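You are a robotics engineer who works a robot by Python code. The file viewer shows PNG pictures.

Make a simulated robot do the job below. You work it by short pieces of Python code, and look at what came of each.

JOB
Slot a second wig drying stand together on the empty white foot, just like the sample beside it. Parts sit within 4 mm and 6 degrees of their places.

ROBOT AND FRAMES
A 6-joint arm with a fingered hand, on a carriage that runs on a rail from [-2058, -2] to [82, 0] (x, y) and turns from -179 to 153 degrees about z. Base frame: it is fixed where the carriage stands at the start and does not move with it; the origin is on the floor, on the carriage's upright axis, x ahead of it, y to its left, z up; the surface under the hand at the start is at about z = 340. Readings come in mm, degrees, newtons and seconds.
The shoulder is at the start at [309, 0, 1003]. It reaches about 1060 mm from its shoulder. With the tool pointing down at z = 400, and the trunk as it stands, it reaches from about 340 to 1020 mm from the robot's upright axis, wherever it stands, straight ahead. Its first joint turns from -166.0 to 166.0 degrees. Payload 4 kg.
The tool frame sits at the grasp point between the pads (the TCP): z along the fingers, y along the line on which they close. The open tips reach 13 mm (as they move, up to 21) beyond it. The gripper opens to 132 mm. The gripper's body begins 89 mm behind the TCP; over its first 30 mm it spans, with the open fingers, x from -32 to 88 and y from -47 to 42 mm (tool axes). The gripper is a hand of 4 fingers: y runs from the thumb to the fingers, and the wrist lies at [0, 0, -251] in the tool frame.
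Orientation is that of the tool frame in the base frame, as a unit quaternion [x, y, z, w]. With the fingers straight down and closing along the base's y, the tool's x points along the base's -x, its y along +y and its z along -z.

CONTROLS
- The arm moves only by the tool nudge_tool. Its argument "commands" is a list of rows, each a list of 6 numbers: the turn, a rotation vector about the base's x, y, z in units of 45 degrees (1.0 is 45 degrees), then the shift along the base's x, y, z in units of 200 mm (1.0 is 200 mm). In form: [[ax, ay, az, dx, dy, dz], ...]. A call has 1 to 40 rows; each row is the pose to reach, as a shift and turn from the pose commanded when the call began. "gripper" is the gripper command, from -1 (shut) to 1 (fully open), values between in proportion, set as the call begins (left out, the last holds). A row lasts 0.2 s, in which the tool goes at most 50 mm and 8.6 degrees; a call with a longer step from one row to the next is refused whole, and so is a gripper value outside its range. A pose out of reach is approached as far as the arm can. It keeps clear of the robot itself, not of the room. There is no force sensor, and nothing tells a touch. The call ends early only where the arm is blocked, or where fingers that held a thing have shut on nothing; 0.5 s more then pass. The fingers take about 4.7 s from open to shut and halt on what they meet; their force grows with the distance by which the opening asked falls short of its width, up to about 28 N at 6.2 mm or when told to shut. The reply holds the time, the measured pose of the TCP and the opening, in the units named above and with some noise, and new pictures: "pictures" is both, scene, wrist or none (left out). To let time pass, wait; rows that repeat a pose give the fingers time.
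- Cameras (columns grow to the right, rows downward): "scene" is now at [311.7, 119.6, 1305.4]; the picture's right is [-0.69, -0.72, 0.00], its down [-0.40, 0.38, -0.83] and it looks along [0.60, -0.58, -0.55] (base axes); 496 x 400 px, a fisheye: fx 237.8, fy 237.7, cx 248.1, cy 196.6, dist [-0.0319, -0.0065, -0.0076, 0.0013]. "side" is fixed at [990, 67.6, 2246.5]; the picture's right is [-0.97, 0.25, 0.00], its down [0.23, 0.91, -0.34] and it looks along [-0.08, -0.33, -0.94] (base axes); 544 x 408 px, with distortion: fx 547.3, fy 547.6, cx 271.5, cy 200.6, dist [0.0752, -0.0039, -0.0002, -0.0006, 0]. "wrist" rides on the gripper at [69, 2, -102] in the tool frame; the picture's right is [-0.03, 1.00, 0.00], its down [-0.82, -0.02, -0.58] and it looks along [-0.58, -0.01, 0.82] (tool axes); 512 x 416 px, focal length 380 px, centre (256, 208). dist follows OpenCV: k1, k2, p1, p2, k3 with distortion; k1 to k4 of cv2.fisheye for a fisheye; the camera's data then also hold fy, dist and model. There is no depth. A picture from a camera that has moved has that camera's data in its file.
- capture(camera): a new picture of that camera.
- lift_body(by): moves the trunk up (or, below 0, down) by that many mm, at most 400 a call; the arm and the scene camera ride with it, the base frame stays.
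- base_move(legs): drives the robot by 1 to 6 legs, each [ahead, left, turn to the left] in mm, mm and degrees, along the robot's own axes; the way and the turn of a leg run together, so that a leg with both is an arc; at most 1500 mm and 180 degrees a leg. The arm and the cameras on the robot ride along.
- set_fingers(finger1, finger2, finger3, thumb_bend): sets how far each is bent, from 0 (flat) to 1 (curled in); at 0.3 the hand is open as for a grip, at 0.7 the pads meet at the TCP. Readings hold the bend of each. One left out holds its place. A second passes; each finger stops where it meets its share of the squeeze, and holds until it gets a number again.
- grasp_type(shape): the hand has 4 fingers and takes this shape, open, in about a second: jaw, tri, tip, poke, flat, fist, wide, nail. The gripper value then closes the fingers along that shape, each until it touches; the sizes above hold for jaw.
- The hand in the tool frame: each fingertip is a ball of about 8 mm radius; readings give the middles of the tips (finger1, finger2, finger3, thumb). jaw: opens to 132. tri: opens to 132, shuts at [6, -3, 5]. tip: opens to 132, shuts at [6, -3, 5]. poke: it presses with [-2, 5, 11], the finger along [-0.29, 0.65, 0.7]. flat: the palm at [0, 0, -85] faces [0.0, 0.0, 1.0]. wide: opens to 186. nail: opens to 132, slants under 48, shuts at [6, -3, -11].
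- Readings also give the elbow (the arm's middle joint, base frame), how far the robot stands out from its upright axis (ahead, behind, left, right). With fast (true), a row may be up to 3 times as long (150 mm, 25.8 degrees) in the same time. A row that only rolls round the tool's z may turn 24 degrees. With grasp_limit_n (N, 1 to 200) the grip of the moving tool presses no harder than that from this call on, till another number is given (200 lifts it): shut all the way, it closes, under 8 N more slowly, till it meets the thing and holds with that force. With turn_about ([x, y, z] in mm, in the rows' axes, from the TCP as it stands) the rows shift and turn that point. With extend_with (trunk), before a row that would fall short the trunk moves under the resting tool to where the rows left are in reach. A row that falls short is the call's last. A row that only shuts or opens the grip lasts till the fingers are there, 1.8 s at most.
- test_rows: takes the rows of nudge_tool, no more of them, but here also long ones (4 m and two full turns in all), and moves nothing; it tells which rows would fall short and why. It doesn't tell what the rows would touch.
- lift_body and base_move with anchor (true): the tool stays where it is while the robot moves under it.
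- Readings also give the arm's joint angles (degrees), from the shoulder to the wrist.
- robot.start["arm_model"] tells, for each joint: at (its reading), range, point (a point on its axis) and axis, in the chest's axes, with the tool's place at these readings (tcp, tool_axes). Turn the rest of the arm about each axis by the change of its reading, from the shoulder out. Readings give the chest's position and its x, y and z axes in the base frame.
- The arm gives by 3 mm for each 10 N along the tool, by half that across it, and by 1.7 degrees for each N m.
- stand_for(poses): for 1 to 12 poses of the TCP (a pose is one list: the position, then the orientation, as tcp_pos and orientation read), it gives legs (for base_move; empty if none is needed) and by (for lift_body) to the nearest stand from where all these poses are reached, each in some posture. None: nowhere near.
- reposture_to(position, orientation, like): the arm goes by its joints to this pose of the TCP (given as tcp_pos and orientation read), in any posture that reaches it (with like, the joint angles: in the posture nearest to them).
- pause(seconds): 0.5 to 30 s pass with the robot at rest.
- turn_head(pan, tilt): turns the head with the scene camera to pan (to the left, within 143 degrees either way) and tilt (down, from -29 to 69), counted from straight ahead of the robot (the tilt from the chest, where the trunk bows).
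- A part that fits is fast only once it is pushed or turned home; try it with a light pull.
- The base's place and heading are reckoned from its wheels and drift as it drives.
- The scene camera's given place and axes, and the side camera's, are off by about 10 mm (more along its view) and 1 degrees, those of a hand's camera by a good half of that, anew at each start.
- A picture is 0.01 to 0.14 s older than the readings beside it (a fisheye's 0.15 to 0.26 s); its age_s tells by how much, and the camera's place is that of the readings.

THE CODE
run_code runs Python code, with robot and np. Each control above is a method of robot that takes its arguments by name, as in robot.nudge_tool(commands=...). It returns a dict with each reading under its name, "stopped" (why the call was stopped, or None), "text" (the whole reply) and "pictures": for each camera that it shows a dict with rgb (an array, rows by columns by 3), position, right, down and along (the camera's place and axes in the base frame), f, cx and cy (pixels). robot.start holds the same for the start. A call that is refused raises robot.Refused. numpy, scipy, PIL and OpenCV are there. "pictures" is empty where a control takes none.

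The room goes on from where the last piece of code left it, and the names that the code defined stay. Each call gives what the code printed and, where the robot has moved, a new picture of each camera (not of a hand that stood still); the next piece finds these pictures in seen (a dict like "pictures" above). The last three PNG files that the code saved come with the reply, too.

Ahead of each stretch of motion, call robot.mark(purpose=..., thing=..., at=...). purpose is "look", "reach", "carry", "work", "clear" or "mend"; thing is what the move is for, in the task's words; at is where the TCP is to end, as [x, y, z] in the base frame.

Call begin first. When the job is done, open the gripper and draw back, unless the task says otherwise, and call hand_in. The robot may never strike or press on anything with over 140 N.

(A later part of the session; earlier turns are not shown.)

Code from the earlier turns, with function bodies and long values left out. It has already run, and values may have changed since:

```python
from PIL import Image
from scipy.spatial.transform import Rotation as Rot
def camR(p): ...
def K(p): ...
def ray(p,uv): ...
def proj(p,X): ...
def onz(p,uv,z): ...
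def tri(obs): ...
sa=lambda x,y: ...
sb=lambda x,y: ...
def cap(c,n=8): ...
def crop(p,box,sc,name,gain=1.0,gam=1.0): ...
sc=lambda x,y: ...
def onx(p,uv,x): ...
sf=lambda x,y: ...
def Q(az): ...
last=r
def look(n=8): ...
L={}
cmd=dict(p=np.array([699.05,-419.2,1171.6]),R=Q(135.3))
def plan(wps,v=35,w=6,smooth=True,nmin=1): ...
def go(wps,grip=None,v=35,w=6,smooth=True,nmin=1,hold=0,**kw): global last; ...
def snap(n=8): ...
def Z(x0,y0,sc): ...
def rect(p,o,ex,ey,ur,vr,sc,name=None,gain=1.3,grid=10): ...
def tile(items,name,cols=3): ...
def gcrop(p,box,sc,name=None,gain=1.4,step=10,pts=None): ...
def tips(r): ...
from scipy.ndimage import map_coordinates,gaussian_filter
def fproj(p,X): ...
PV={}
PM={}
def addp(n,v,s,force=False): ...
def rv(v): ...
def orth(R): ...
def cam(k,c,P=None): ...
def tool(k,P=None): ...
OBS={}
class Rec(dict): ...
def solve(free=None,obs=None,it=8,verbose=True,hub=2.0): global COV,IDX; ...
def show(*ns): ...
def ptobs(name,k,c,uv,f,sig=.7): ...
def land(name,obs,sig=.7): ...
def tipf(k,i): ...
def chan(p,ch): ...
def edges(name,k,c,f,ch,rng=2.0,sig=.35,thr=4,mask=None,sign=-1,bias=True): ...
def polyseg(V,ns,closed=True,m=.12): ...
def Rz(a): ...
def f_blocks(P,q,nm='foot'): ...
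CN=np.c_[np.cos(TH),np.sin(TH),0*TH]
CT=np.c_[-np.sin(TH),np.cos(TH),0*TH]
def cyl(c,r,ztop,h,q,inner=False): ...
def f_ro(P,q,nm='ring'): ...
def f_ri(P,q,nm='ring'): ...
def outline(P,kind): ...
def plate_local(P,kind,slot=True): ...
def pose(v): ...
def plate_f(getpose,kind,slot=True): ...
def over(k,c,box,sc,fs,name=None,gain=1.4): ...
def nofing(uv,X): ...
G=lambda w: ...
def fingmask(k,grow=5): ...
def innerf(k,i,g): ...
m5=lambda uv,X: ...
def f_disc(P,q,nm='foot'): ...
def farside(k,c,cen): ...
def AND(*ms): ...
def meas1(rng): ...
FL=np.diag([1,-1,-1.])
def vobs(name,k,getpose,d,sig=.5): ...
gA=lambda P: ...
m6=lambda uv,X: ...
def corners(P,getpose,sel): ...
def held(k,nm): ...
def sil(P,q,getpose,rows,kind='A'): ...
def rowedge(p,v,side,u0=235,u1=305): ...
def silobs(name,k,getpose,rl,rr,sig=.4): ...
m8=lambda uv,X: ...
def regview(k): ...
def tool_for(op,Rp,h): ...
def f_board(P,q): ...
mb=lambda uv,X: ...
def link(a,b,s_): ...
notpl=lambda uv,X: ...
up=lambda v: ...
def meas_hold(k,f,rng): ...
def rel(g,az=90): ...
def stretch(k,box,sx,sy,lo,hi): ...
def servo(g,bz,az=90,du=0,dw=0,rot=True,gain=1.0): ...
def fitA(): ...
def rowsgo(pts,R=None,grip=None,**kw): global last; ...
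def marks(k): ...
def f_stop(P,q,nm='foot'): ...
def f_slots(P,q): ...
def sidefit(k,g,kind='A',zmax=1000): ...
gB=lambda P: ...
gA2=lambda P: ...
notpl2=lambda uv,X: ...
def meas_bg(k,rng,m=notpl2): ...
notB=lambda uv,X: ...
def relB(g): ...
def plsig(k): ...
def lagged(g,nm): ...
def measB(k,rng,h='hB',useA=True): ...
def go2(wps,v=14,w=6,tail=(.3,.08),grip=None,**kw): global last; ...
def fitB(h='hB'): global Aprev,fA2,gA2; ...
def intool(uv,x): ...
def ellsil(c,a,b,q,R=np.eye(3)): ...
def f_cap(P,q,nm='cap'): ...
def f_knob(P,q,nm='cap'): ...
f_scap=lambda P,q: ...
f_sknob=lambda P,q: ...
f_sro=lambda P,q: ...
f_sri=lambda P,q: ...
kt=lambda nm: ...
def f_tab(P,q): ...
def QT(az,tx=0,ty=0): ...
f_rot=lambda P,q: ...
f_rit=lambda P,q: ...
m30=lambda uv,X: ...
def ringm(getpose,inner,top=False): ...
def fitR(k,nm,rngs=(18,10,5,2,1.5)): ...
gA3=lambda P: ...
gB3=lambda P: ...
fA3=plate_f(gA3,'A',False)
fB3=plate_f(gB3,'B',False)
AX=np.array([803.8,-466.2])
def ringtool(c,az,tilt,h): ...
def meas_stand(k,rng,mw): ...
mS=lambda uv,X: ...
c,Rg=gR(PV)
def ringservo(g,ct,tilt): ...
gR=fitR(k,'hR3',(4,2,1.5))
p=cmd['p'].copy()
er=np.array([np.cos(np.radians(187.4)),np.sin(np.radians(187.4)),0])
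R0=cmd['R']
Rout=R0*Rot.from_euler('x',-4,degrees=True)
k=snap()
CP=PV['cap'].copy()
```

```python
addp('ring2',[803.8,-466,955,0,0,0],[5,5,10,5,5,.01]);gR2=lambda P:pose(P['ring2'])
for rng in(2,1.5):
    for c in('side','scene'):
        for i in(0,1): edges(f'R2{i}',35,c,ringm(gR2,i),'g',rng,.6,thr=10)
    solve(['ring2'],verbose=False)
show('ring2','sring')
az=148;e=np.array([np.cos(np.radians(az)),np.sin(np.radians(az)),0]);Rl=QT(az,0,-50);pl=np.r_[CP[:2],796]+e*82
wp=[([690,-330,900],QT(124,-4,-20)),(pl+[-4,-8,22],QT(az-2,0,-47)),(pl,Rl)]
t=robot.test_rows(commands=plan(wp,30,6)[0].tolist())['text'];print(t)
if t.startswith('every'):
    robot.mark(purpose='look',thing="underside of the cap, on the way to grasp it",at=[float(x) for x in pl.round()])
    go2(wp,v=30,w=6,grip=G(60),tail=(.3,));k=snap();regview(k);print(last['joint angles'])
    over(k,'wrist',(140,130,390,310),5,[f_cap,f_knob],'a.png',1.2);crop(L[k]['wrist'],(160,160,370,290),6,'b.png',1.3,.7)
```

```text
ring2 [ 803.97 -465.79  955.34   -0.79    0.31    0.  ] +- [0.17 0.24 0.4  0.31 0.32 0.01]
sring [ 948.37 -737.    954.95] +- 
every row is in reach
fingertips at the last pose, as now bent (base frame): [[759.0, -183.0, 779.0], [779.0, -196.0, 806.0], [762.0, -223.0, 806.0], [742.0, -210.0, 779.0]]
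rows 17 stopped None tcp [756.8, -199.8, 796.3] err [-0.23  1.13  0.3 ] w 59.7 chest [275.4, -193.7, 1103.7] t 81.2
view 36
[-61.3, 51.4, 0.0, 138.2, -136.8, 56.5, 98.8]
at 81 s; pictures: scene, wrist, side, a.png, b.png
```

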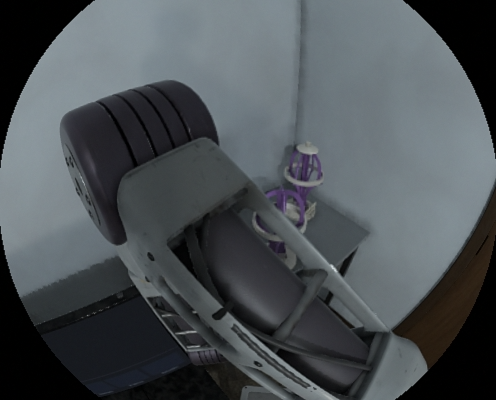

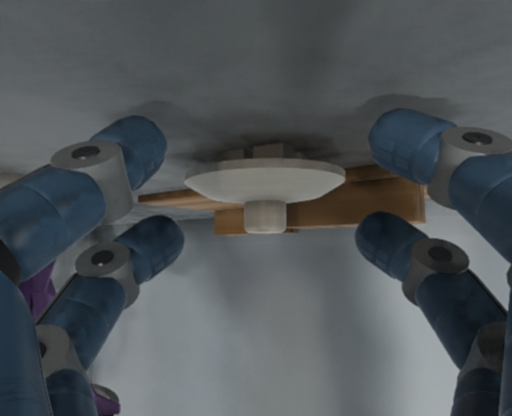

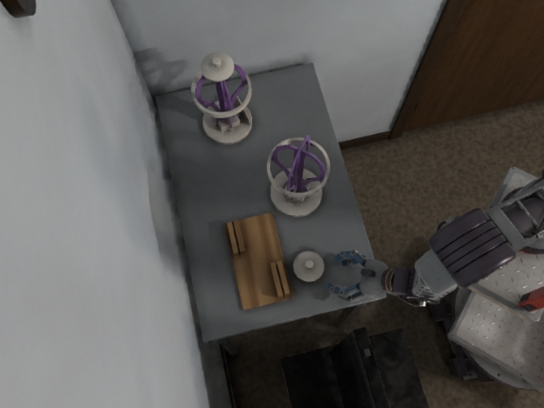

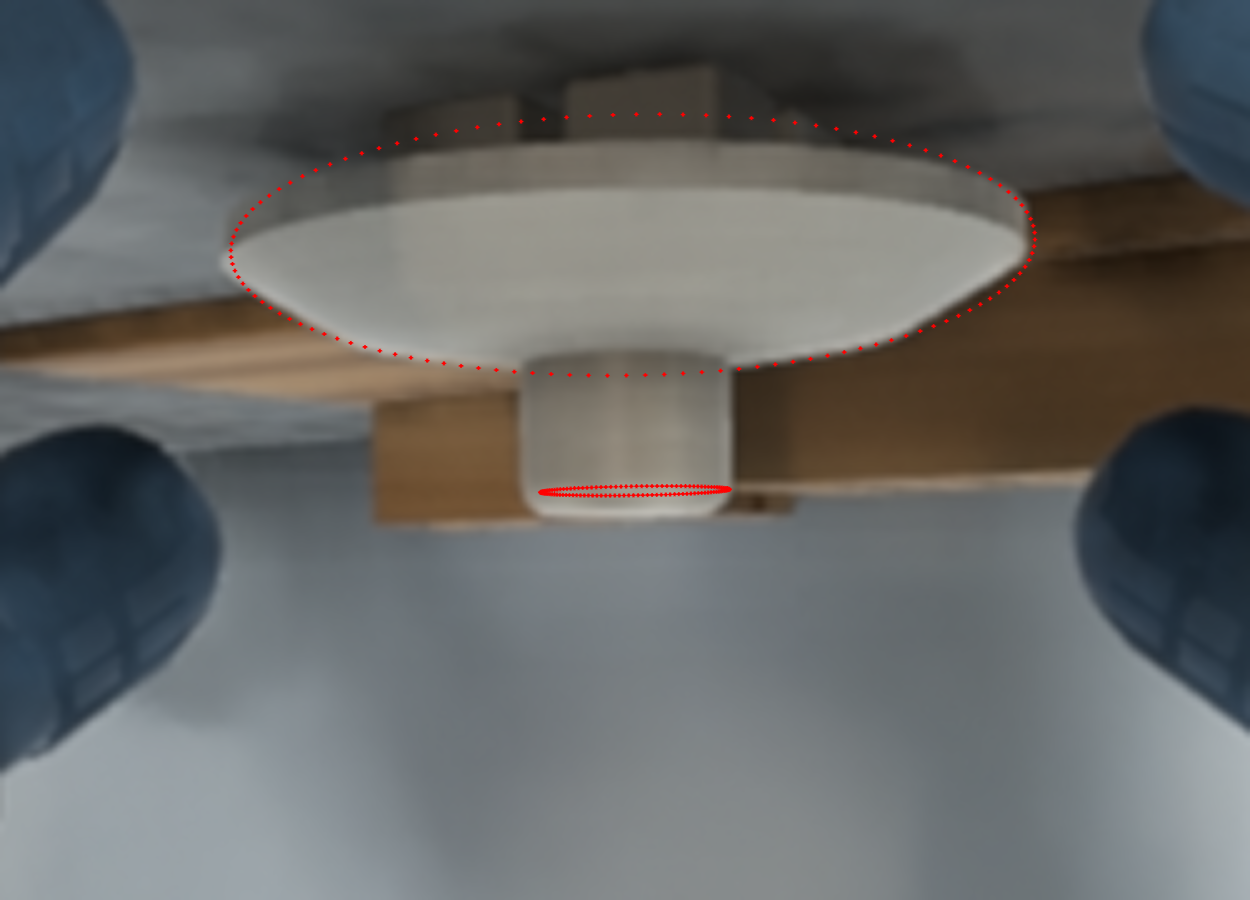

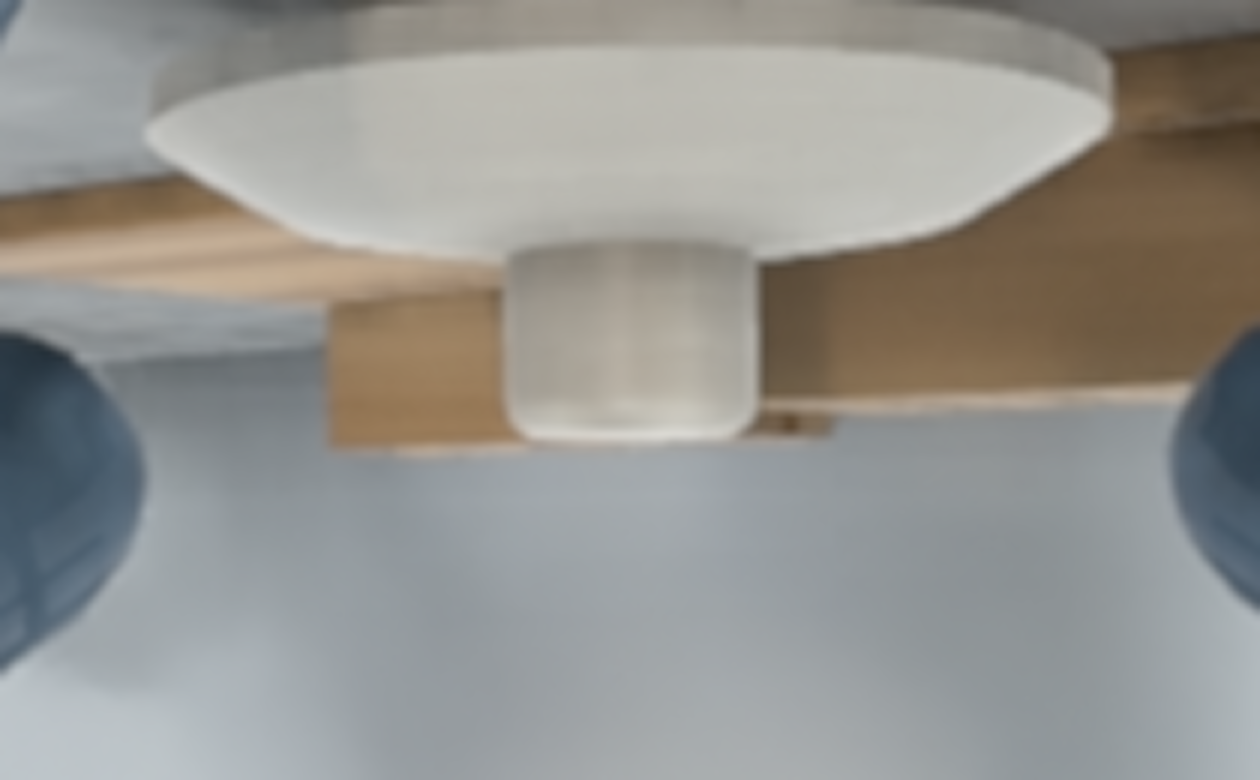

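```python
kC=k;w=cap('wrist',40);L[kC]['wrist']['f32']=(w['f32']*40+L[kC]['wrist']['f32']*16)/56
for key in[x for x in L[kC]['wrist'] if x.startswith('ch_')]: del L[kC]['wrist'][key]
a=stretch(kC,(200,130,330,175),10,14,15,75);Image.fromarray(a).save('a.png')
I=chan(L[kC]['wrist'],'lum');Wd=chan(L[kC]['wrist'],'wood')
for v,u0,u1 in((158,210,224),(154,238,258),(150,278,290),(156,284,312)): print(v,u0,I[v-1:v+2,u0:u1].mean(0).round(1),Wd[v-1:v+2,u0:u1].mean(0).round(1))
```

```text
158 210 [42.7 41.5 40.4 39.6 38.7 37.9 37.5 37.4 37.5 37.1 36.5 35.6 36.  37.3] [-1.2 -1.  -0.7 -0.6 -0.2  0.6  1.9  3.2  4.1  4.7  5.   5.3  5.8  6.2]
154 238 [48.6 48.4 49.6 51.3 48.2 41.4 33.4 29.7 29.4 29.6 30.2 30.7 30.6 30.8 35.9 45.1 51.4 52.5 52.4 52.3] [ 9.7  9.9 10.2 10.4  9.9  8.9  7.3  6.1  5.4  5.2  5.   4.9  4.8  5.2  6.5  8.5 10.1 10.9 11.1 11.3]
150 278 [51.3 51.5 52.8 53.5 49.9 44.6 39.4 37.8 38.1 38.2 38.4 38.3] [10.9 10.9 10.9 10.7  9.8  8.1  6.2  4.8  4.2  4.   3.9  3.8]
156 284 [41.5 39.9 39.6 39.7 40.4 41.6 42.3 42.7 43.  43.  43.1 44.2 46.3 48.1 48.8 50.2 49.5 46.9 44.2 41.8 39.5 37.2 36.  35.5 35.  35.3 35.9 36.1] [6.9 5.6 5.1 4.8 4.7 4.7 4.7 4.8 5.  5.5 6.8 8.5 9.6 9.6 8.4 6.7 5.1 4.1 3.9 3.8 3.7 3.7 3.9 4.2 4.4 4.6 4.5 4.4]
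at 81 s; pictures: a.png
```

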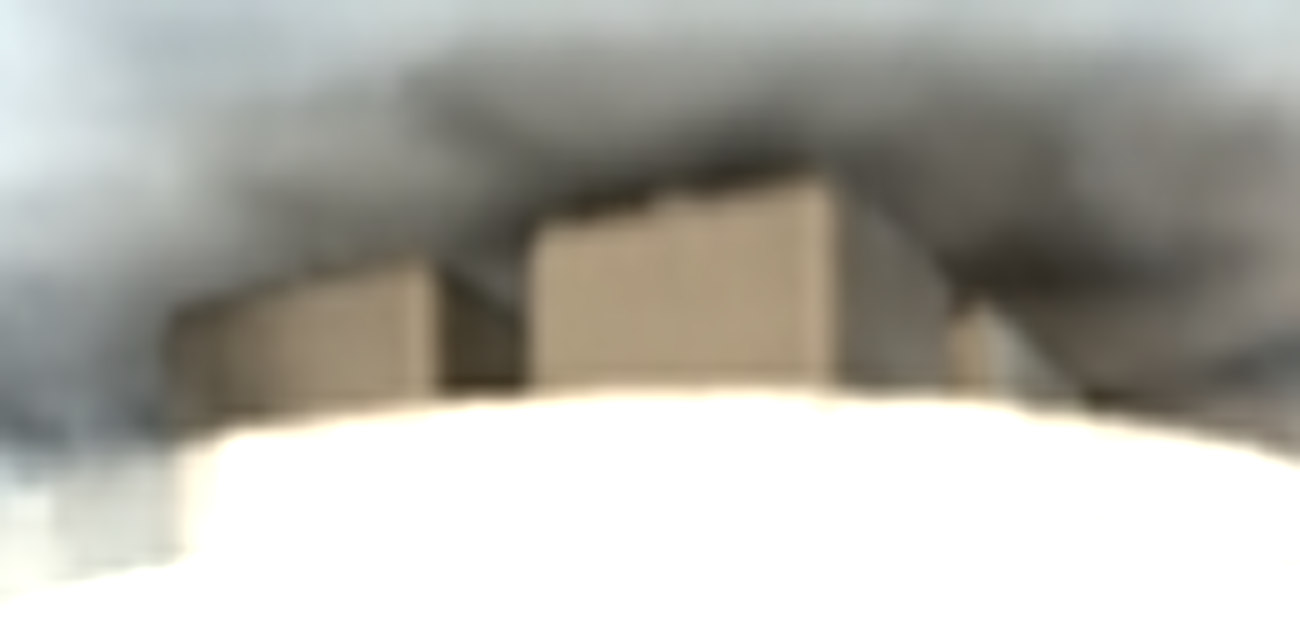

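```python
addp('capb',[CP[0],CP[1],774,170],[3,3,5,20]);addp('capg',[42.2,4.5,11,30,19,2.6,-12],[1,2,1,4,3,1,3])  # rimR, rim h, knobR, knob top, a, s, block bottom
def capcirc(r,z,P,gp):
    o,R=gp(P);return o+(CN*r+[0,0,z])@R.T,CT@R.T,CN@R.T
gC=lambda P:(P['capb'][:3],Rz(P['capb'][3]))
def caprim(gp,mode='sil'):
    def f(P,q):
        G_=P['capg'];X,T,N=capcirc(G_[0],G_[1],P,gp);z=gp(P)[1][:,2]
        vis=((q['position']-X)*N).sum(1)>0
        if mode=='sil': X=X-np.outer(vis,z*G_[1])
        return X,T,N
    return f
def blkpts(P,z=None):
    o,R=gC(P);a,s_,zb=P['capg'][4:];E=np.array([(a,a),(a,s_),(a,-s_),(a,-a),(s_,-a),(-s_,-a)]);return o+np.c_[E,np.ones(6)*(zb if z is None else z)]@R.T
ue=np.array([216.6,243.1,252.7,282.9,294.6,299.0]);ve=np.array([157,154,154,150,156,156.]);vb=np.array([151.8,148,145.6,142,149.6,151]);su=np.array([.5,.2,.2,.2,.5,.5])
def ob(P):
    q=cam(kC,'wrist',P);a=fproj(q,blkpts(P));b=fproj(q,blkpts(P,0));u=a[:,0]+(b[:,0]-a[:,0])*(ve-a[:,1])/(b[:,1]-a[:,1])
    return np.r_[(u-ue)/su,(a[:,1]-vb)/.5]
OBS['capblk']=ob
def ued(v,u0,u1):
    r=I[v-2:v+3,u0:u1].mean(0);g_=abs(np.gradient(r));j=g_[1:-1].argmax()+1;a,b,c=g_[j-1:j+2];return u0+j+(a-c)/(2*(a-2*b+c))
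ke=[(222,ued(222,239,249),ued(222,281,291))];re=[(175,185.0),(174,344.9)];print(ke,ued(176,180,190),ued(174,340,350))
def tang(P,r,z):
    o,_=gC(P);q=cam(kC,'wrist',P);d=(o-q['position'])[:2];D=np.linalg.norm(d);d/=D;n=np.array([-d[1],d[0]]);c=o[:2]-d*r*r/D;h=r*np.sqrt(1-r*r/D/D)
    uv=fproj(q,[[*(c+n*h),o[2]+z],[*(c-n*h),o[2]+z]]);return uv[np.argsort(uv[:,0])]
OBS['capk2']=lambda P:np.r_[(tang(P,P['capg'][2],23)[:,0]-ke[0][1:])/.15,(tang(P,P['capg'][0],2.2)[:,0]-[185.1,344.9])/.3,(fproj(cam(kC,'wrist',P),capcirc(P['capg'][2]-2,P['capg'][3],P,gC)[0])[:,1].max()-233.2)/.4]
q=cam(kC,'wrist');near=lambda uv,X:((q['position']-X)[:,:2]*(X[:,:2]-PV['capb'][:2])).sum(1)>300
solve(['capb','capg'],hub=50)
for rng in(3,1.5):
    edges('crb',kC,'wrist',caprim(gC),'lum',rng,.4,thr=8,mask=near);edges('crt',kC,'wrist',caprim(gC,'top'),'lum',rng,.4,thr=8,mask=near)
    for kk in(18,19,20): edges('cap',kk,'wrist',caprim(gC),'lum',rng,.4,thr=10)
    solve(['capb','capg',f'n_wrist_{kC}'],verbose=rng<2)
show('capb','capg',f'n_wrist_{kC}');print(ob(PV),OBS['capk2'](PV))
gcrop(L[kC]['wrist'],(175,130,355,240),7,'a.png',1.8,0,fproj(cam(kC,'wrist'),np.vstack([blkpts(PV),caprim(gC)(PV,q)[0],caprim(gC,'top')(PV,q)[0]])));
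q=cam(kC,'wrist');e_=(PV['capb'][:3]-q['position'])*[1,1,0];e_/=np.linalg.norm(e_);rect(q,PV['capb'][:3],np.cross(e_,[0,0,1]),[0,0,1],(-50,50),(-25,40),10,'b.png',1.6,5);
```

```text
[(222, np.float64(243.45348176378164), np.float64(285.93153825443176))] 184.75223095718687 344.9154506137783
{'capblk': 0.9, 'capk2': 1.3}
{'cap@wrist18': 0.4, 'cap@wrist19': 0.4, 'cap@wrist20': 0.4, 'capblk': 0.9, 'capk2': 1.2, 'crb@wrist36': 0.3, 'crt@wrist36': 0.3}
capb [ 826.39 -244.57  772.71  172.71] +- [0.13 0.15 0.7  0.28]
capg [ 42.12   4.1   11.27  30.49  18.69   2.69 -11.55] +- [0.07 0.04 0.07 0.27 0.1  0.08 0.13]
n_wrist_36 [ 0.32  0.42 -0.67 -0.08  0.02  0.02] +- [0.52 0.28 0.64 0.09 0.1  0.15]
[-1.43  0.1   0.26 -0.21  0.25 -1.42 -0.69 -0.85  1.22 -0.15 -0.49  1.22] [ 0.91  0.87 -2.28 -0.81 -0.01]
at 81 s; pictures: a.png, b.png
```

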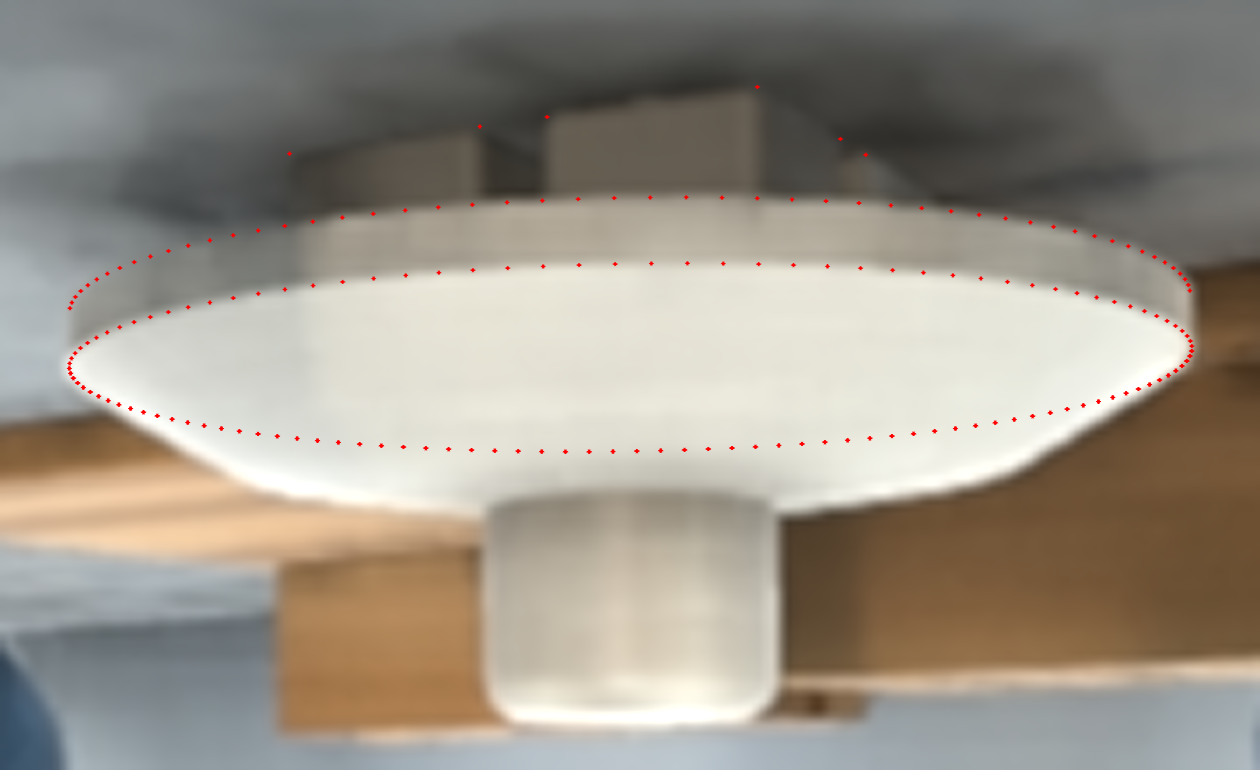

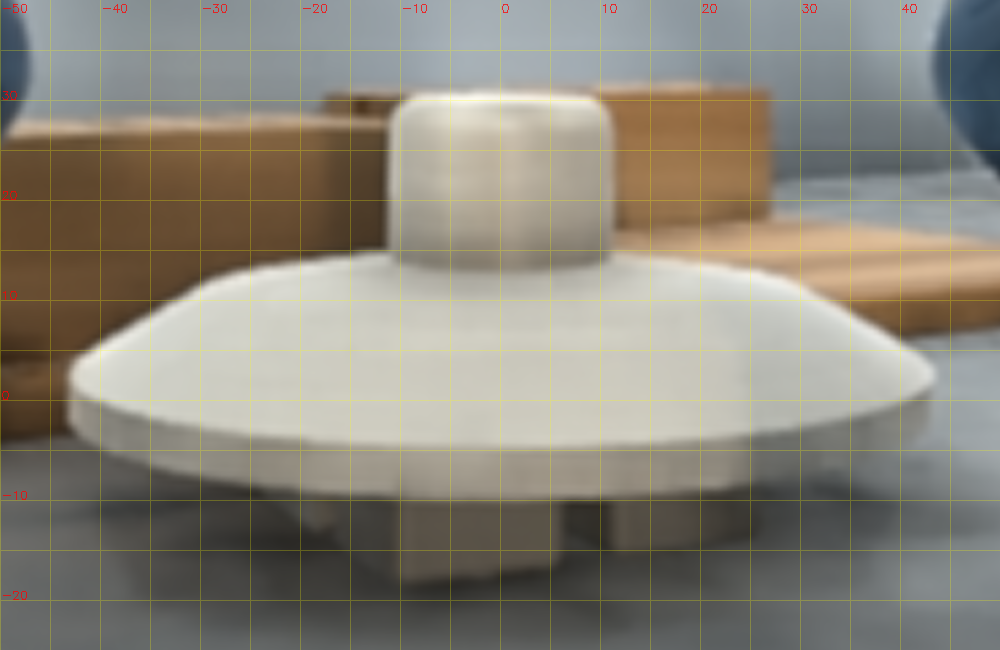

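```python
CB=PV['capb'].copy();zg=CB[2]+2.05+5
wp=[(np.r_[CB[:2]+e[:2]*45,822],QT(148,0,-27)),(np.r_[CB[:2]+e[:2]*4,822],QT(148,0,-4)),(np.r_[CB[:2],zg+22],Q(148))]
t=robot.test_rows(commands=plan(wp,20,5)[0].tolist())['text'];print(t)
if t.startswith('every'):
    robot.mark(purpose='reach',thing='white cap',at=[826,-245,780])
    go2(wp,v=20,w=5,grip=G(90),tail=(.3,));k=snap();regview(k);print(last['joint angles'],last['fingertips'])
    over(k,'wrist',(0,0,512,416),2.3,[caprim(gC),f_board],'a.png',1.1)
```

```text
every row is in reach
fingertips at the last pose, as now bent (base frame): [[831.0, -203.0, 797.0], [862.0, -222.0, 797.0], [822.0, -286.0, 796.0], [791.0, -267.0, 796.0]]
rows 14 stopped None tcp [827.3, -245.8, 801.7] err [ 0.91 -1.23 -0.06] w 86.1 chest [275.4, -193.7, 1103.6] t 84.8
view 37
[-39.5, 46.8, 0.0, 104.2, 0.4, 28.8, -63.4] [[17.6, 52.6, 4.2], [-17.7, 52.2, 6.5], [-18.0, -52.7, 4.9], [17.5, -53.0, 4.8]]
at 85 s; pictures: scene, wrist, side, a.png
```

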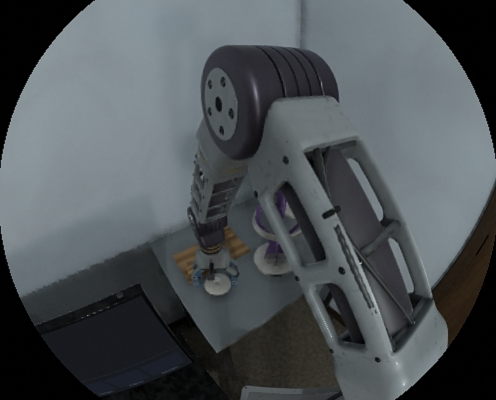

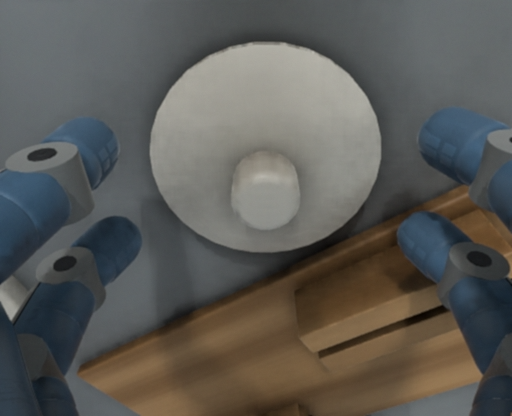

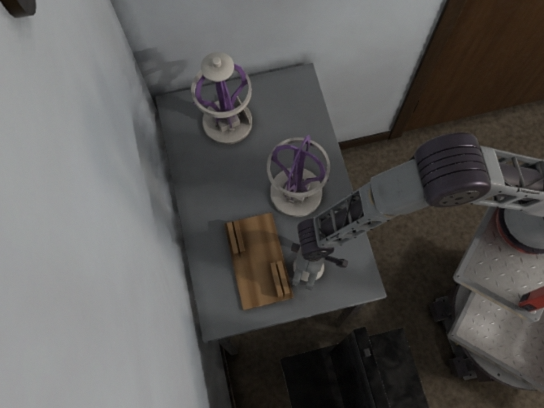

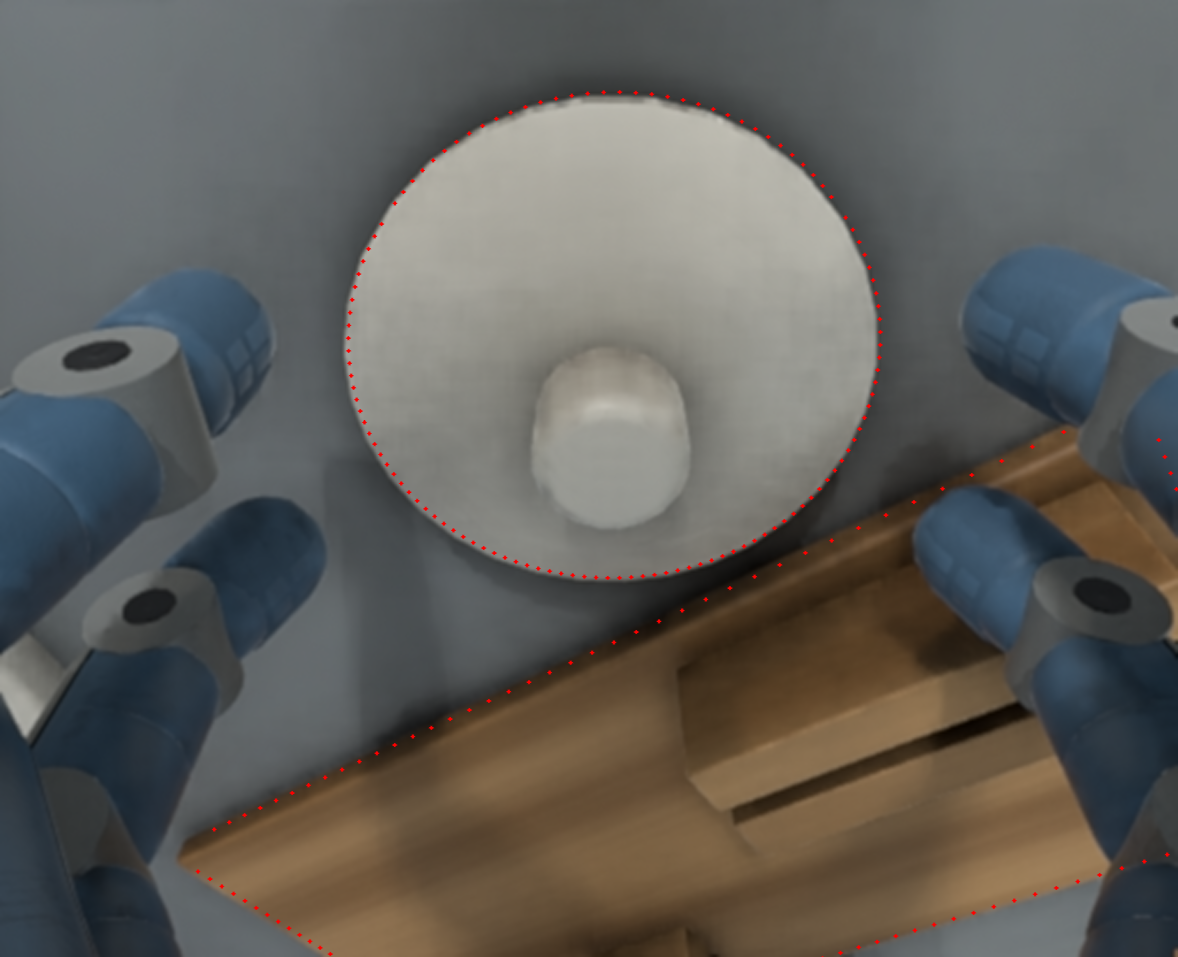

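```python
def rimprof(k,gp,mask=None,rng=2.5):
    th=np.radians(np.arange(0,360,.5));q=cam(k,'wrist');o,R=gp(PV);G_=PV['capg'];N=np.c_[np.cos(th),np.sin(th),0*th]@R.T
    X=o+N*G_[0]+R[:,2]*G_[1];vis=((q['position']-X)*N).sum(1)>0;X=X-np.outer(vis,R[:,2]*G_[1])
    ds=np.arange(-1.5,1.51,.05);S=fproj(q,(X[:,None]+N[:,None]*ds[None,:,None]).reshape(-1,3)).reshape(len(th),-1,2)
    pr=map_coordinates(chan(L[k]['wrist'],'g'),[S[...,1],S[...,0]],order=3,mode='nearest');g_=np.clip(-np.gradient(pr,axis=1),0,None)**3
    r=(g_*ds).sum(1)/(g_.sum(1)+1e-9);ok=(pr[:,:8].mean(1)-pr[:,-8:].mean(1)>15)
    if mask is not None: ok&=mask(S[:,45],X)
    return th,r,ok
def facet(k,gp,mask=None,ns=range(12,70)):
    th,r,ok=rimprof(k,gp,mask);out=[]
    for n in ns:
        A=np.c_[np.cos(n*th),np.sin(n*th),np.ones_like(th),np.cos(th),np.sin(th),np.cos(2*th),np.sin(2*th)][ok];c=np.linalg.lstsq(A,r[ok],rcond=1e-3)[0]
        out.append((round(float(np.hypot(c[0],c[1])),3),n,round(float(np.degrees(np.arctan2(c[1],c[0]))/n),2)))
    return sorted(out)[::-1][:4],int(ok.sum())
for rng in(3,1.5):
    edges('cap',37,'wrist',caprim(gC),'lum',rng,.4,thr=10);edges('board',37,'wrist',f_board,'wood',3,1,thr=5,mask=lambda uv,X:(uv[:,1]>372)&(uv[:,0]<470))
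    solve(['capb','capg','n_wrist_36','n_wrist_37'],verbose=False)
show('capb','capg','n_wrist_37');print(facet(37,gC));o,R=tool(37);print(o-cmd['p'],o-PV['capb'][:3])
```

```text
capb [ 826.36 -244.61  772.55  172.7 ] +- [0.07 0.07 0.33 0.28]
capg [ 42.14   4.1   11.28  30.49  18.69   2.69 -11.56] +- [0.04 0.04 0.06 0.27 0.1  0.08 0.13]
n_wrist_37 [-0.1   0.62 -0.41  0.1   0.04  0.06] +- [0.14 0.06 0.25 0.07 0.08 0.14]
([(0.089, 32, 0.34), (0.018, 64, 0.67), (0.015, 24, -2.78), (0.013, 23, -1.71)], 720)
[ 0.19  0.56 -0.31] [ 0.22  0.6  28.91]
at 85 s; pictures: none, as the robot has not moved
```

```python
PV['capb'][3]=173.04;CB=PV['capb'].copy()
go2([(np.r_[CB[0]-.1,CB[1]-.3,CB[2]+2.05+5],Q(148))],v=10,tail=(.25,),grip=G(86))
k=snap();regview(k);fm=fingmask(k,4)
for rng in(4,1.5): edges('cap',k,'wrist',caprim(gC),'lum',rng,.4,thr=10,mask=fm);solve([f'n_wrist_{k}'],verbose=False)
o,R=tool(k);T=o+np.array(last['fingertips'])@R.T-PV['capb'][:3];print(o-cmd['p'],np.c_[np.hypot(T[:,0],T[:,1]),T[:,2]],facet(k,gC,fm))
```

```text
rows 4 stopped None tcp [825.2, -245.0, 779.0] err [-1.06 -0.09 -0.6 ] w 87.5 chest [275.5, -193.7, 1103.6] t 86.0
view 38
[-0.98  1.21  0.01] [[55.    1.88]
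 [53.27  1.85]
 [54.01  1.35]
 [54.2   2.48]] ([(0.08, 32, -0.14), (0.018, 64, 0.14), (0.017, 13, 12.76), (0.015, 26, -1.84)], 720)
at 86 s; pictures: scene, wrist, side
```

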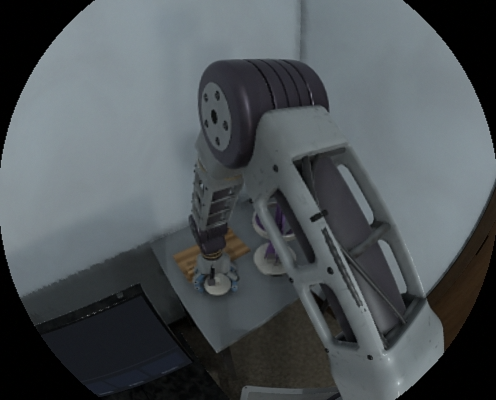

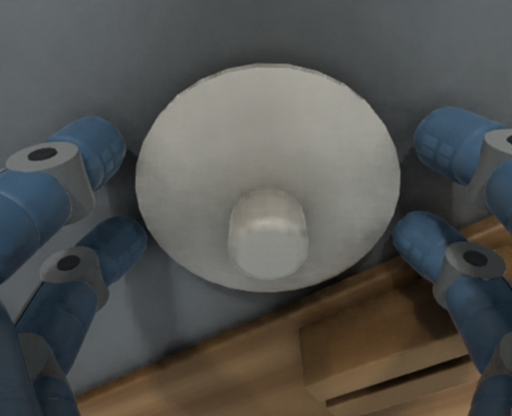

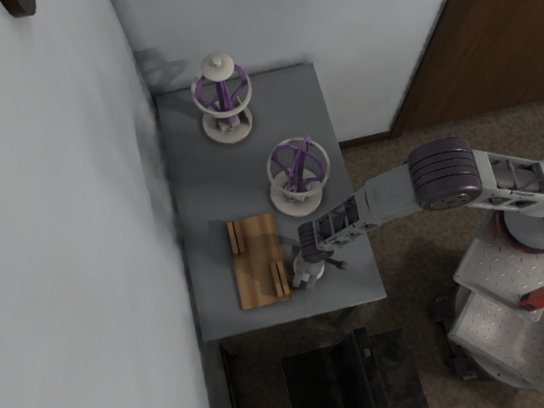

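```python
go([(cmd['p']+[.5,-.4,0],None)],grip=-1,nmin=2,hold=1,grasp_limit_n=15)
print(last['fingertips'])
robot.mark(purpose='carry',thing='white cap, onto the top of the crossed plates',at=[804,-466,1060])
go2([(cmd['p']+[0,0,45],None)],v=15,tail=(.3,))
print(last['fingertips'])
k=snap();regview(k);kH=k
def heldc(k,nm):
    def g(P):
        o,R=tool(k,P);v=P[nm];return o+R@v[:3],R@rv([v[3],v[4],0])@FL@Rz(v[5])
    return g
def knobtop(gp):
    def f(P,q):
        return capcirc(P['kn'][0],P['kn'][1],P,gp)
    return f
addp('kn',[10.7,29.3],[1,1])
mk=lambda uv,X:uv[:,1]>uv[:,1].mean()-3
for kk in(37,38): edges('kn',kk,'wrist',knobtop(gC),'lum',2.5,.5,thr=4)
solve(['kn'],verbose=True);show('kn')
def fitC(k,nm,prior):
    addp(nm,prior,[3,3,3,3,3,.001],True);g=heldc(k,nm);fm=fingmask(k,4)
    for rng in(8,4,1.5,1.5):
        edges(nm,k,'wrist',caprim(g),'g',rng,.4,thr=10,mask=fm);edges(nm+'kn',k,'wrist',knobtop(g),'lum',min(rng,4),.5,thr=4,mask=mk);solve([nm],verbose=False,hub=max(2,rng))
    fc=facet(k,g,fm,[32]);PV[nm][5]+=fc[0][0][2];PM[nm][5]=PV[nm][5];show(nm);print(fc,[round(float(np.sqrt(np.mean(OBS[o_](PV)**2))),2) for o_ in(f'{nm}@wrist{k}',f'{nm}kn@wrist{k}')]);return g
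g=fitC(38,'hC38',[-1,0,7,0,0,25]);print(g(PV)[0],Rot.from_matrix(g(PV)[1]).as_euler('xyz',degrees=True))
g=fitC(k,'hC',[0,0,7,0,0,25])
over(k,'wrist',(100,30,440,330),3.3,[caprim(g),knobtop(g)],'a.png',1.1);
```

```text
rows 3 stopped None tcp [826.8, -245.3, 779.6] err [0.04 0.01 0.  ] [ 0.16 -0.28 -0.27] w 68.9 chest [275.4, -193.7, 1103.6] t 87.8
[[18.3, 42.6, 5.2], [-17.2, 42.8, 5.3], [-18.7, -43.6, 5.2], [19.2, -42.0, 5.0]]
rows 5 stopped None tcp [828.1, -245.8, 824.1] err [ 1.34 -0.49 -0.5 ] w 68.9 chest [275.4, -193.7, 1103.6] t 89.1
[[18.3, 42.6, 5.2], [-17.2, 42.8, 5.3], [-18.7, -43.6, 5.2], [19.2, -42.0, 5.0]]
view 39
{'kn@wrist37': 1.4, 'kn@wrist38': 0.8}
kn [10.78 28.46] +- [0.02 0.03]
hC38 [-1.41 -0.23  7.1   0.14  0.15 25.11] +- [0.02 0.02 0.03 0.05 0.05 0.  ]
([(0.08, 32, 0.11)], 720) [0.5, 0.42]
[ 826.38 -244.63  772.51] [ -0.04  -0.01 172.91]
hC [-1.24  0.18  6.53  0.26 -1.45 25.76] +- [0.03 0.02 0.04 0.07 0.06 0.  ]
([(0.06, 32, 0.76)], 539) [1.13, 1.69]
at 89 s; pictures: scene, wrist, side, a.png
```

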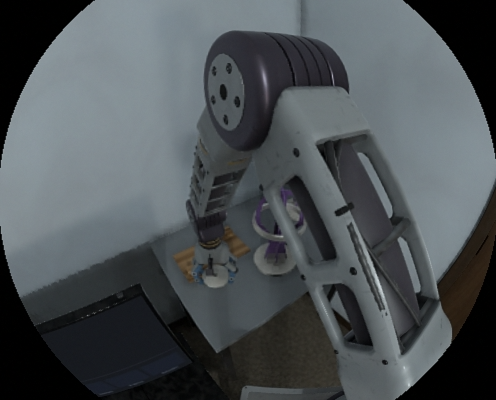

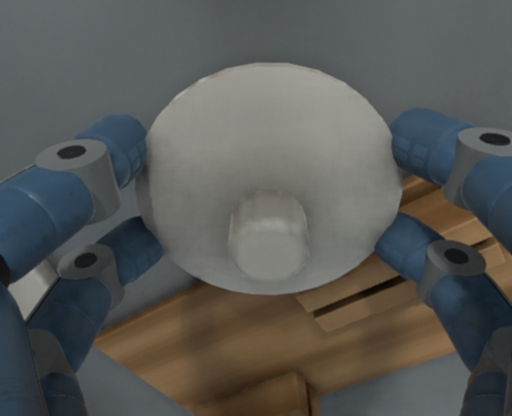

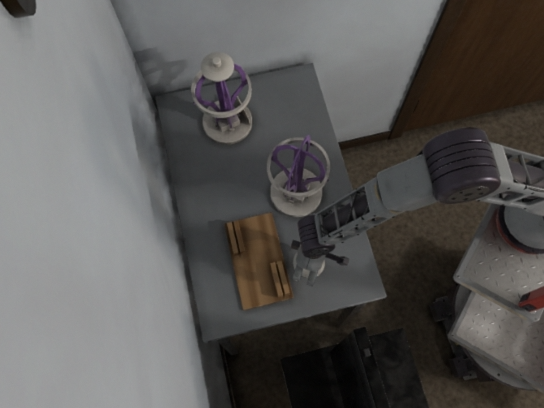

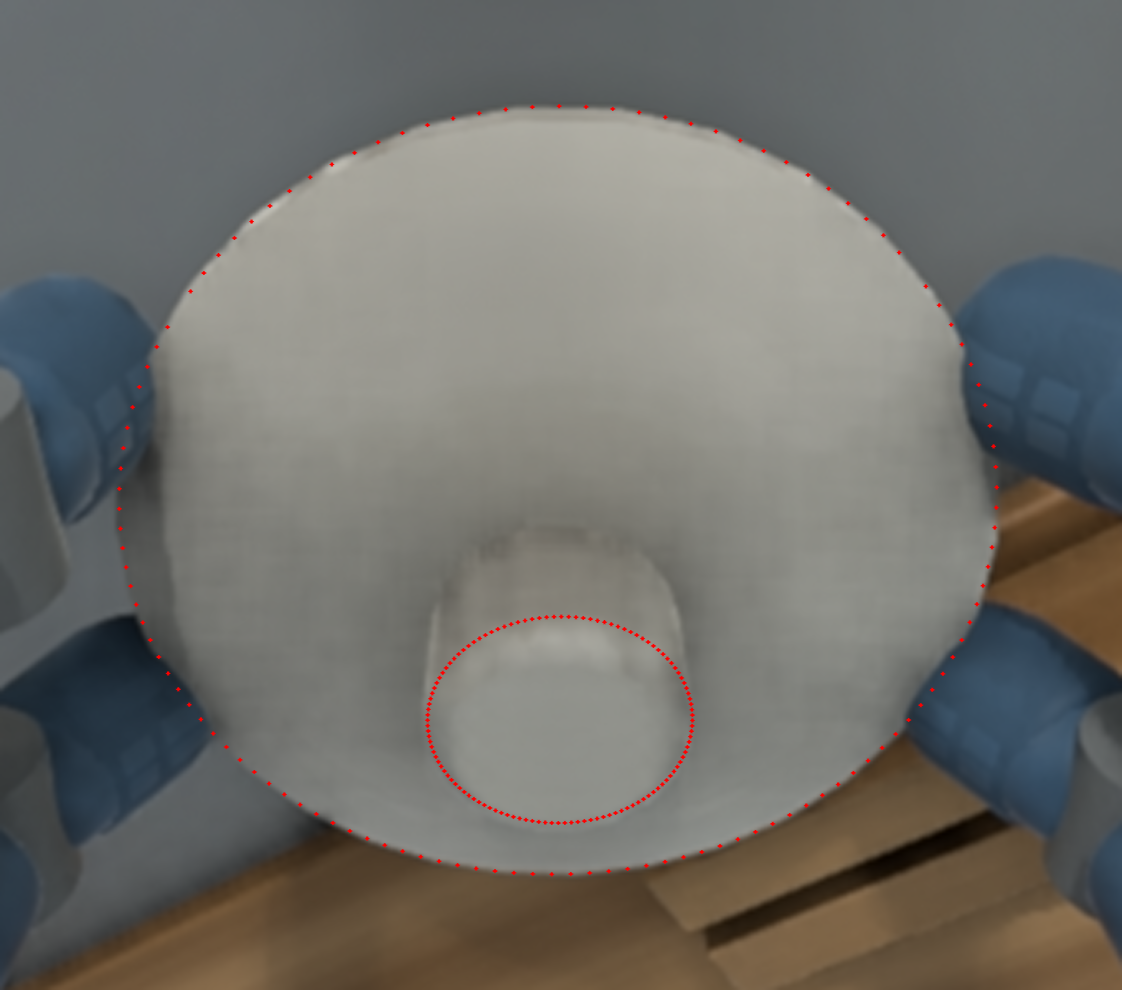

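```python
def fitC(k,nm,prior,ts=.12):
    addp(nm,prior,[3,3,3,ts,ts,.001],True);g=heldc(k,nm);fm=fingmask(k,4)
    for rng in(4,1.5,1.5):
        edges(nm,k,'wrist',caprim(g),'g',rng,.8,thr=10,mask=fm);edges(nm+'kn',k,'wrist',knobtop(g),'lum',min(rng,2),2,thr=4,mask=mk);solve([nm],verbose=False,hub=max(2,rng))
    fc=facet(k,g,fm,[32]);PV[nm][5]+=fc[0][0][2];PM[nm][5]=PV[nm][5];show(nm);print(fc,[round(float(np.sqrt(np.mean(OBS[o_](PV)**2))),2) for o_ in(f'{nm}@wrist{k}',f'{nm}kn@wrist{k}')]);return g
g=fitC(kH,'hC',[0,0,7,0.1,0,25.5],.4)
hC=PV['hC'].copy();hC[3:5]*=.5
def captool(c,yaw,h):
    R=Rz(yaw)@(rv([h[3],h[4],0])@FL@Rz(h[5])).T;return np.array(c)-R@h[:3],Rot.from_matrix(R)
ZT=1052.5
wp=[captool([824,-275,980],162,hC),captool([814,-365,1088],150,hC),captool([804.5,-455,1084],143,hC),captool([*AX,ZT+11.6+5],142.5,hC)]
go2(wp,v=28,w=5)
k=snap();regview(k);g=fitC(k,f'hC{k}',hC,.4)
tile([over(k,'wrist',(0,0,512,416),2.4,[caprim(g),fA3,fB3,f_disc,ringm(gR2,0),ringm(gR2,1)],None,1.2)],'a.png',1)
crop(L[k]['wrist'],(60,0,512,140),3,'b.png',1.5);
```

```text
hC [-1.16  0.12  6.26  0.07 -1.02 25.73] +- [0.06 0.05 0.12 0.16 0.16 0.  ]
([(0.061, 32, 0.23)], 538) [0.46, 0.59]
rows 21 stopped None tcp [803.6, -466.5, 1075.2] err [ 0.4  -1.23 -0.17] w 68.8 chest [275.5, -193.8, 1103.6] t 93.6
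view 40
hC40 [-1.01  0.11  5.74  0.08 -0.41 23.4 ] +- [0.06 0.05 0.12 0.14 0.16 0.  ]
([(0.015, 32, -2.33)], 480) [0.39, 0.21]
at 94 s; pictures: scene, wrist, side, a.png, b.png
```

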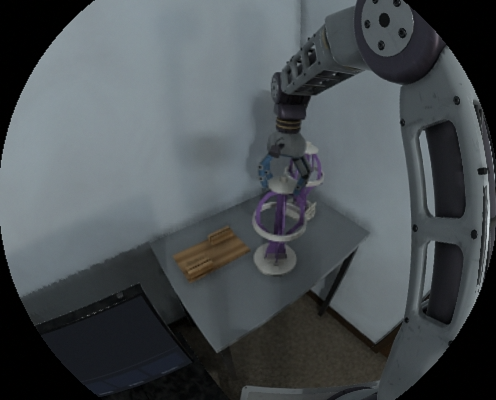

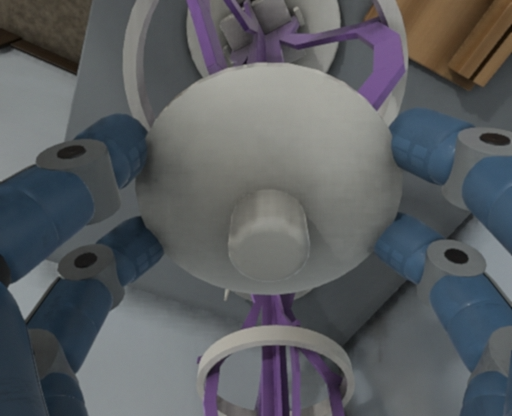

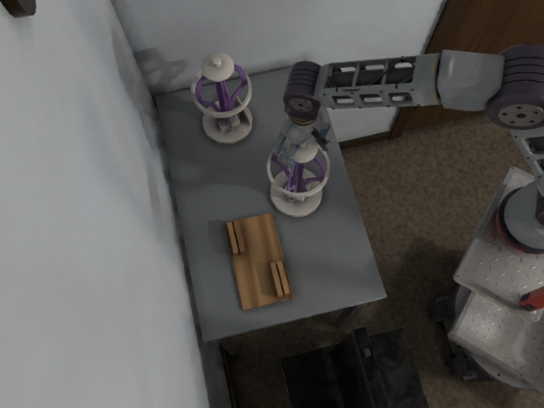

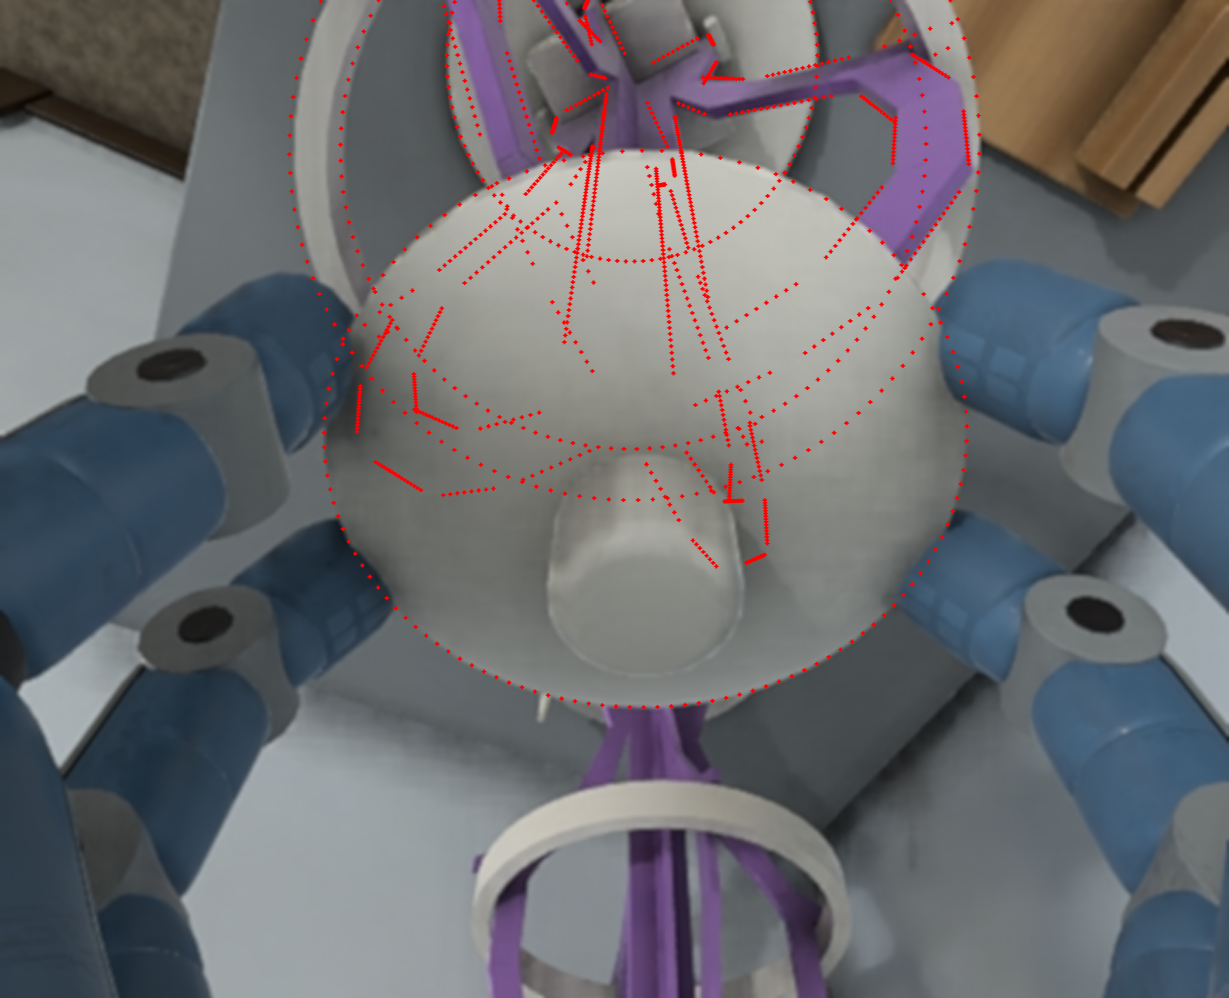

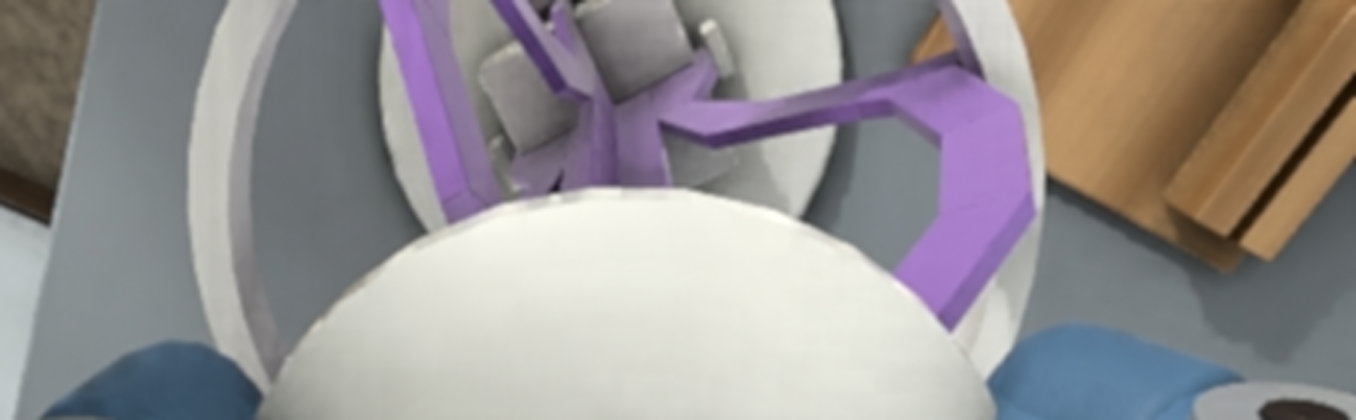

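```python
def vedge(k,u,v0,v1,ch='g'):
    r=chan(L[k]['wrist'],ch)[v0:v1,u-3:u+4].mean(1);g_=abs(np.gradient(r));j=g_[1:-1].argmax()+1;a,b,c=g_[j-1:j+2];return round(float(v0+j+(a-c)/(2*(a-2*b+c))),2)
def capsig(k): return [vedge(k,268,274,288),vedge(k,268,287,300),vedge(k,200,268,286),vedge(k,330,268,288),vedge(k,272,57,69)]
for kk in(38,39,40): print(capsig(kk))
PV['hC40'][5]=25.7
for kk,nm in((39,'hC'),(40,'hC40')):
    fm=fingmask(kk,4)
    print(kk,facet(kk,heldc(kk,nm),AND(fm,lambda uv,X:(uv[:,1]>240)&((uv[:,0]<222)|(uv[:,0]>315))),[32]),facet(kk,heldc(kk,nm),AND(fm,lambda uv,X:uv[:,1]>240),[32]),facet(kk,heldc(kk,nm),AND(fm,lambda uv,X:uv[:,1]<140),[32]))
for kk in(37,38,39,40): print(kk,chan(L[kk]['wrist'],'g')[(37 if kk==37 else 58):(51 if kk==37 else 72),268:276].mean(1).round(0))
tile([crop(L[kk]['wrist'],(130,50,410,310),2.6,None,1.3) for kk in(39,40)],'a.png',2)
```

```text
[278.99, 291.74, 276.33, 277.81, 63.07]
[278.86, 294.31, 279.06, 280.95, 62.25]
[279.92, 294.49, 278.98, 281.01, 62.26]
39 ([(0.089, 32, 1.07)], 153) ([(0.077, 32, 0.47)], 250) ([(0.087, 32, -0.06)], 209)
40 ([(0.045, 32, 1.85)], 127) ([(0.014, 32, -4.9)], 219) ([(0.057, 32, 1.07)], 208)
37 [ 54.  53.  51.  50.  73. 109. 122. 135. 160. 168. 167. 166. 166. 165.]
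38 [ 58.  57.  57.  55.  58.  87. 119. 126. 126. 140. 160. 165. 163. 162.]
39 [ 83.  82.  82.  80. 100. 133. 141. 139. 145. 154. 156. 156. 155. 155.]
40 [ 60.  60.  60.  62.  91. 134. 149. 153. 158. 163. 165. 164. 164. 164.]
at 94 s; pictures: a.png
```

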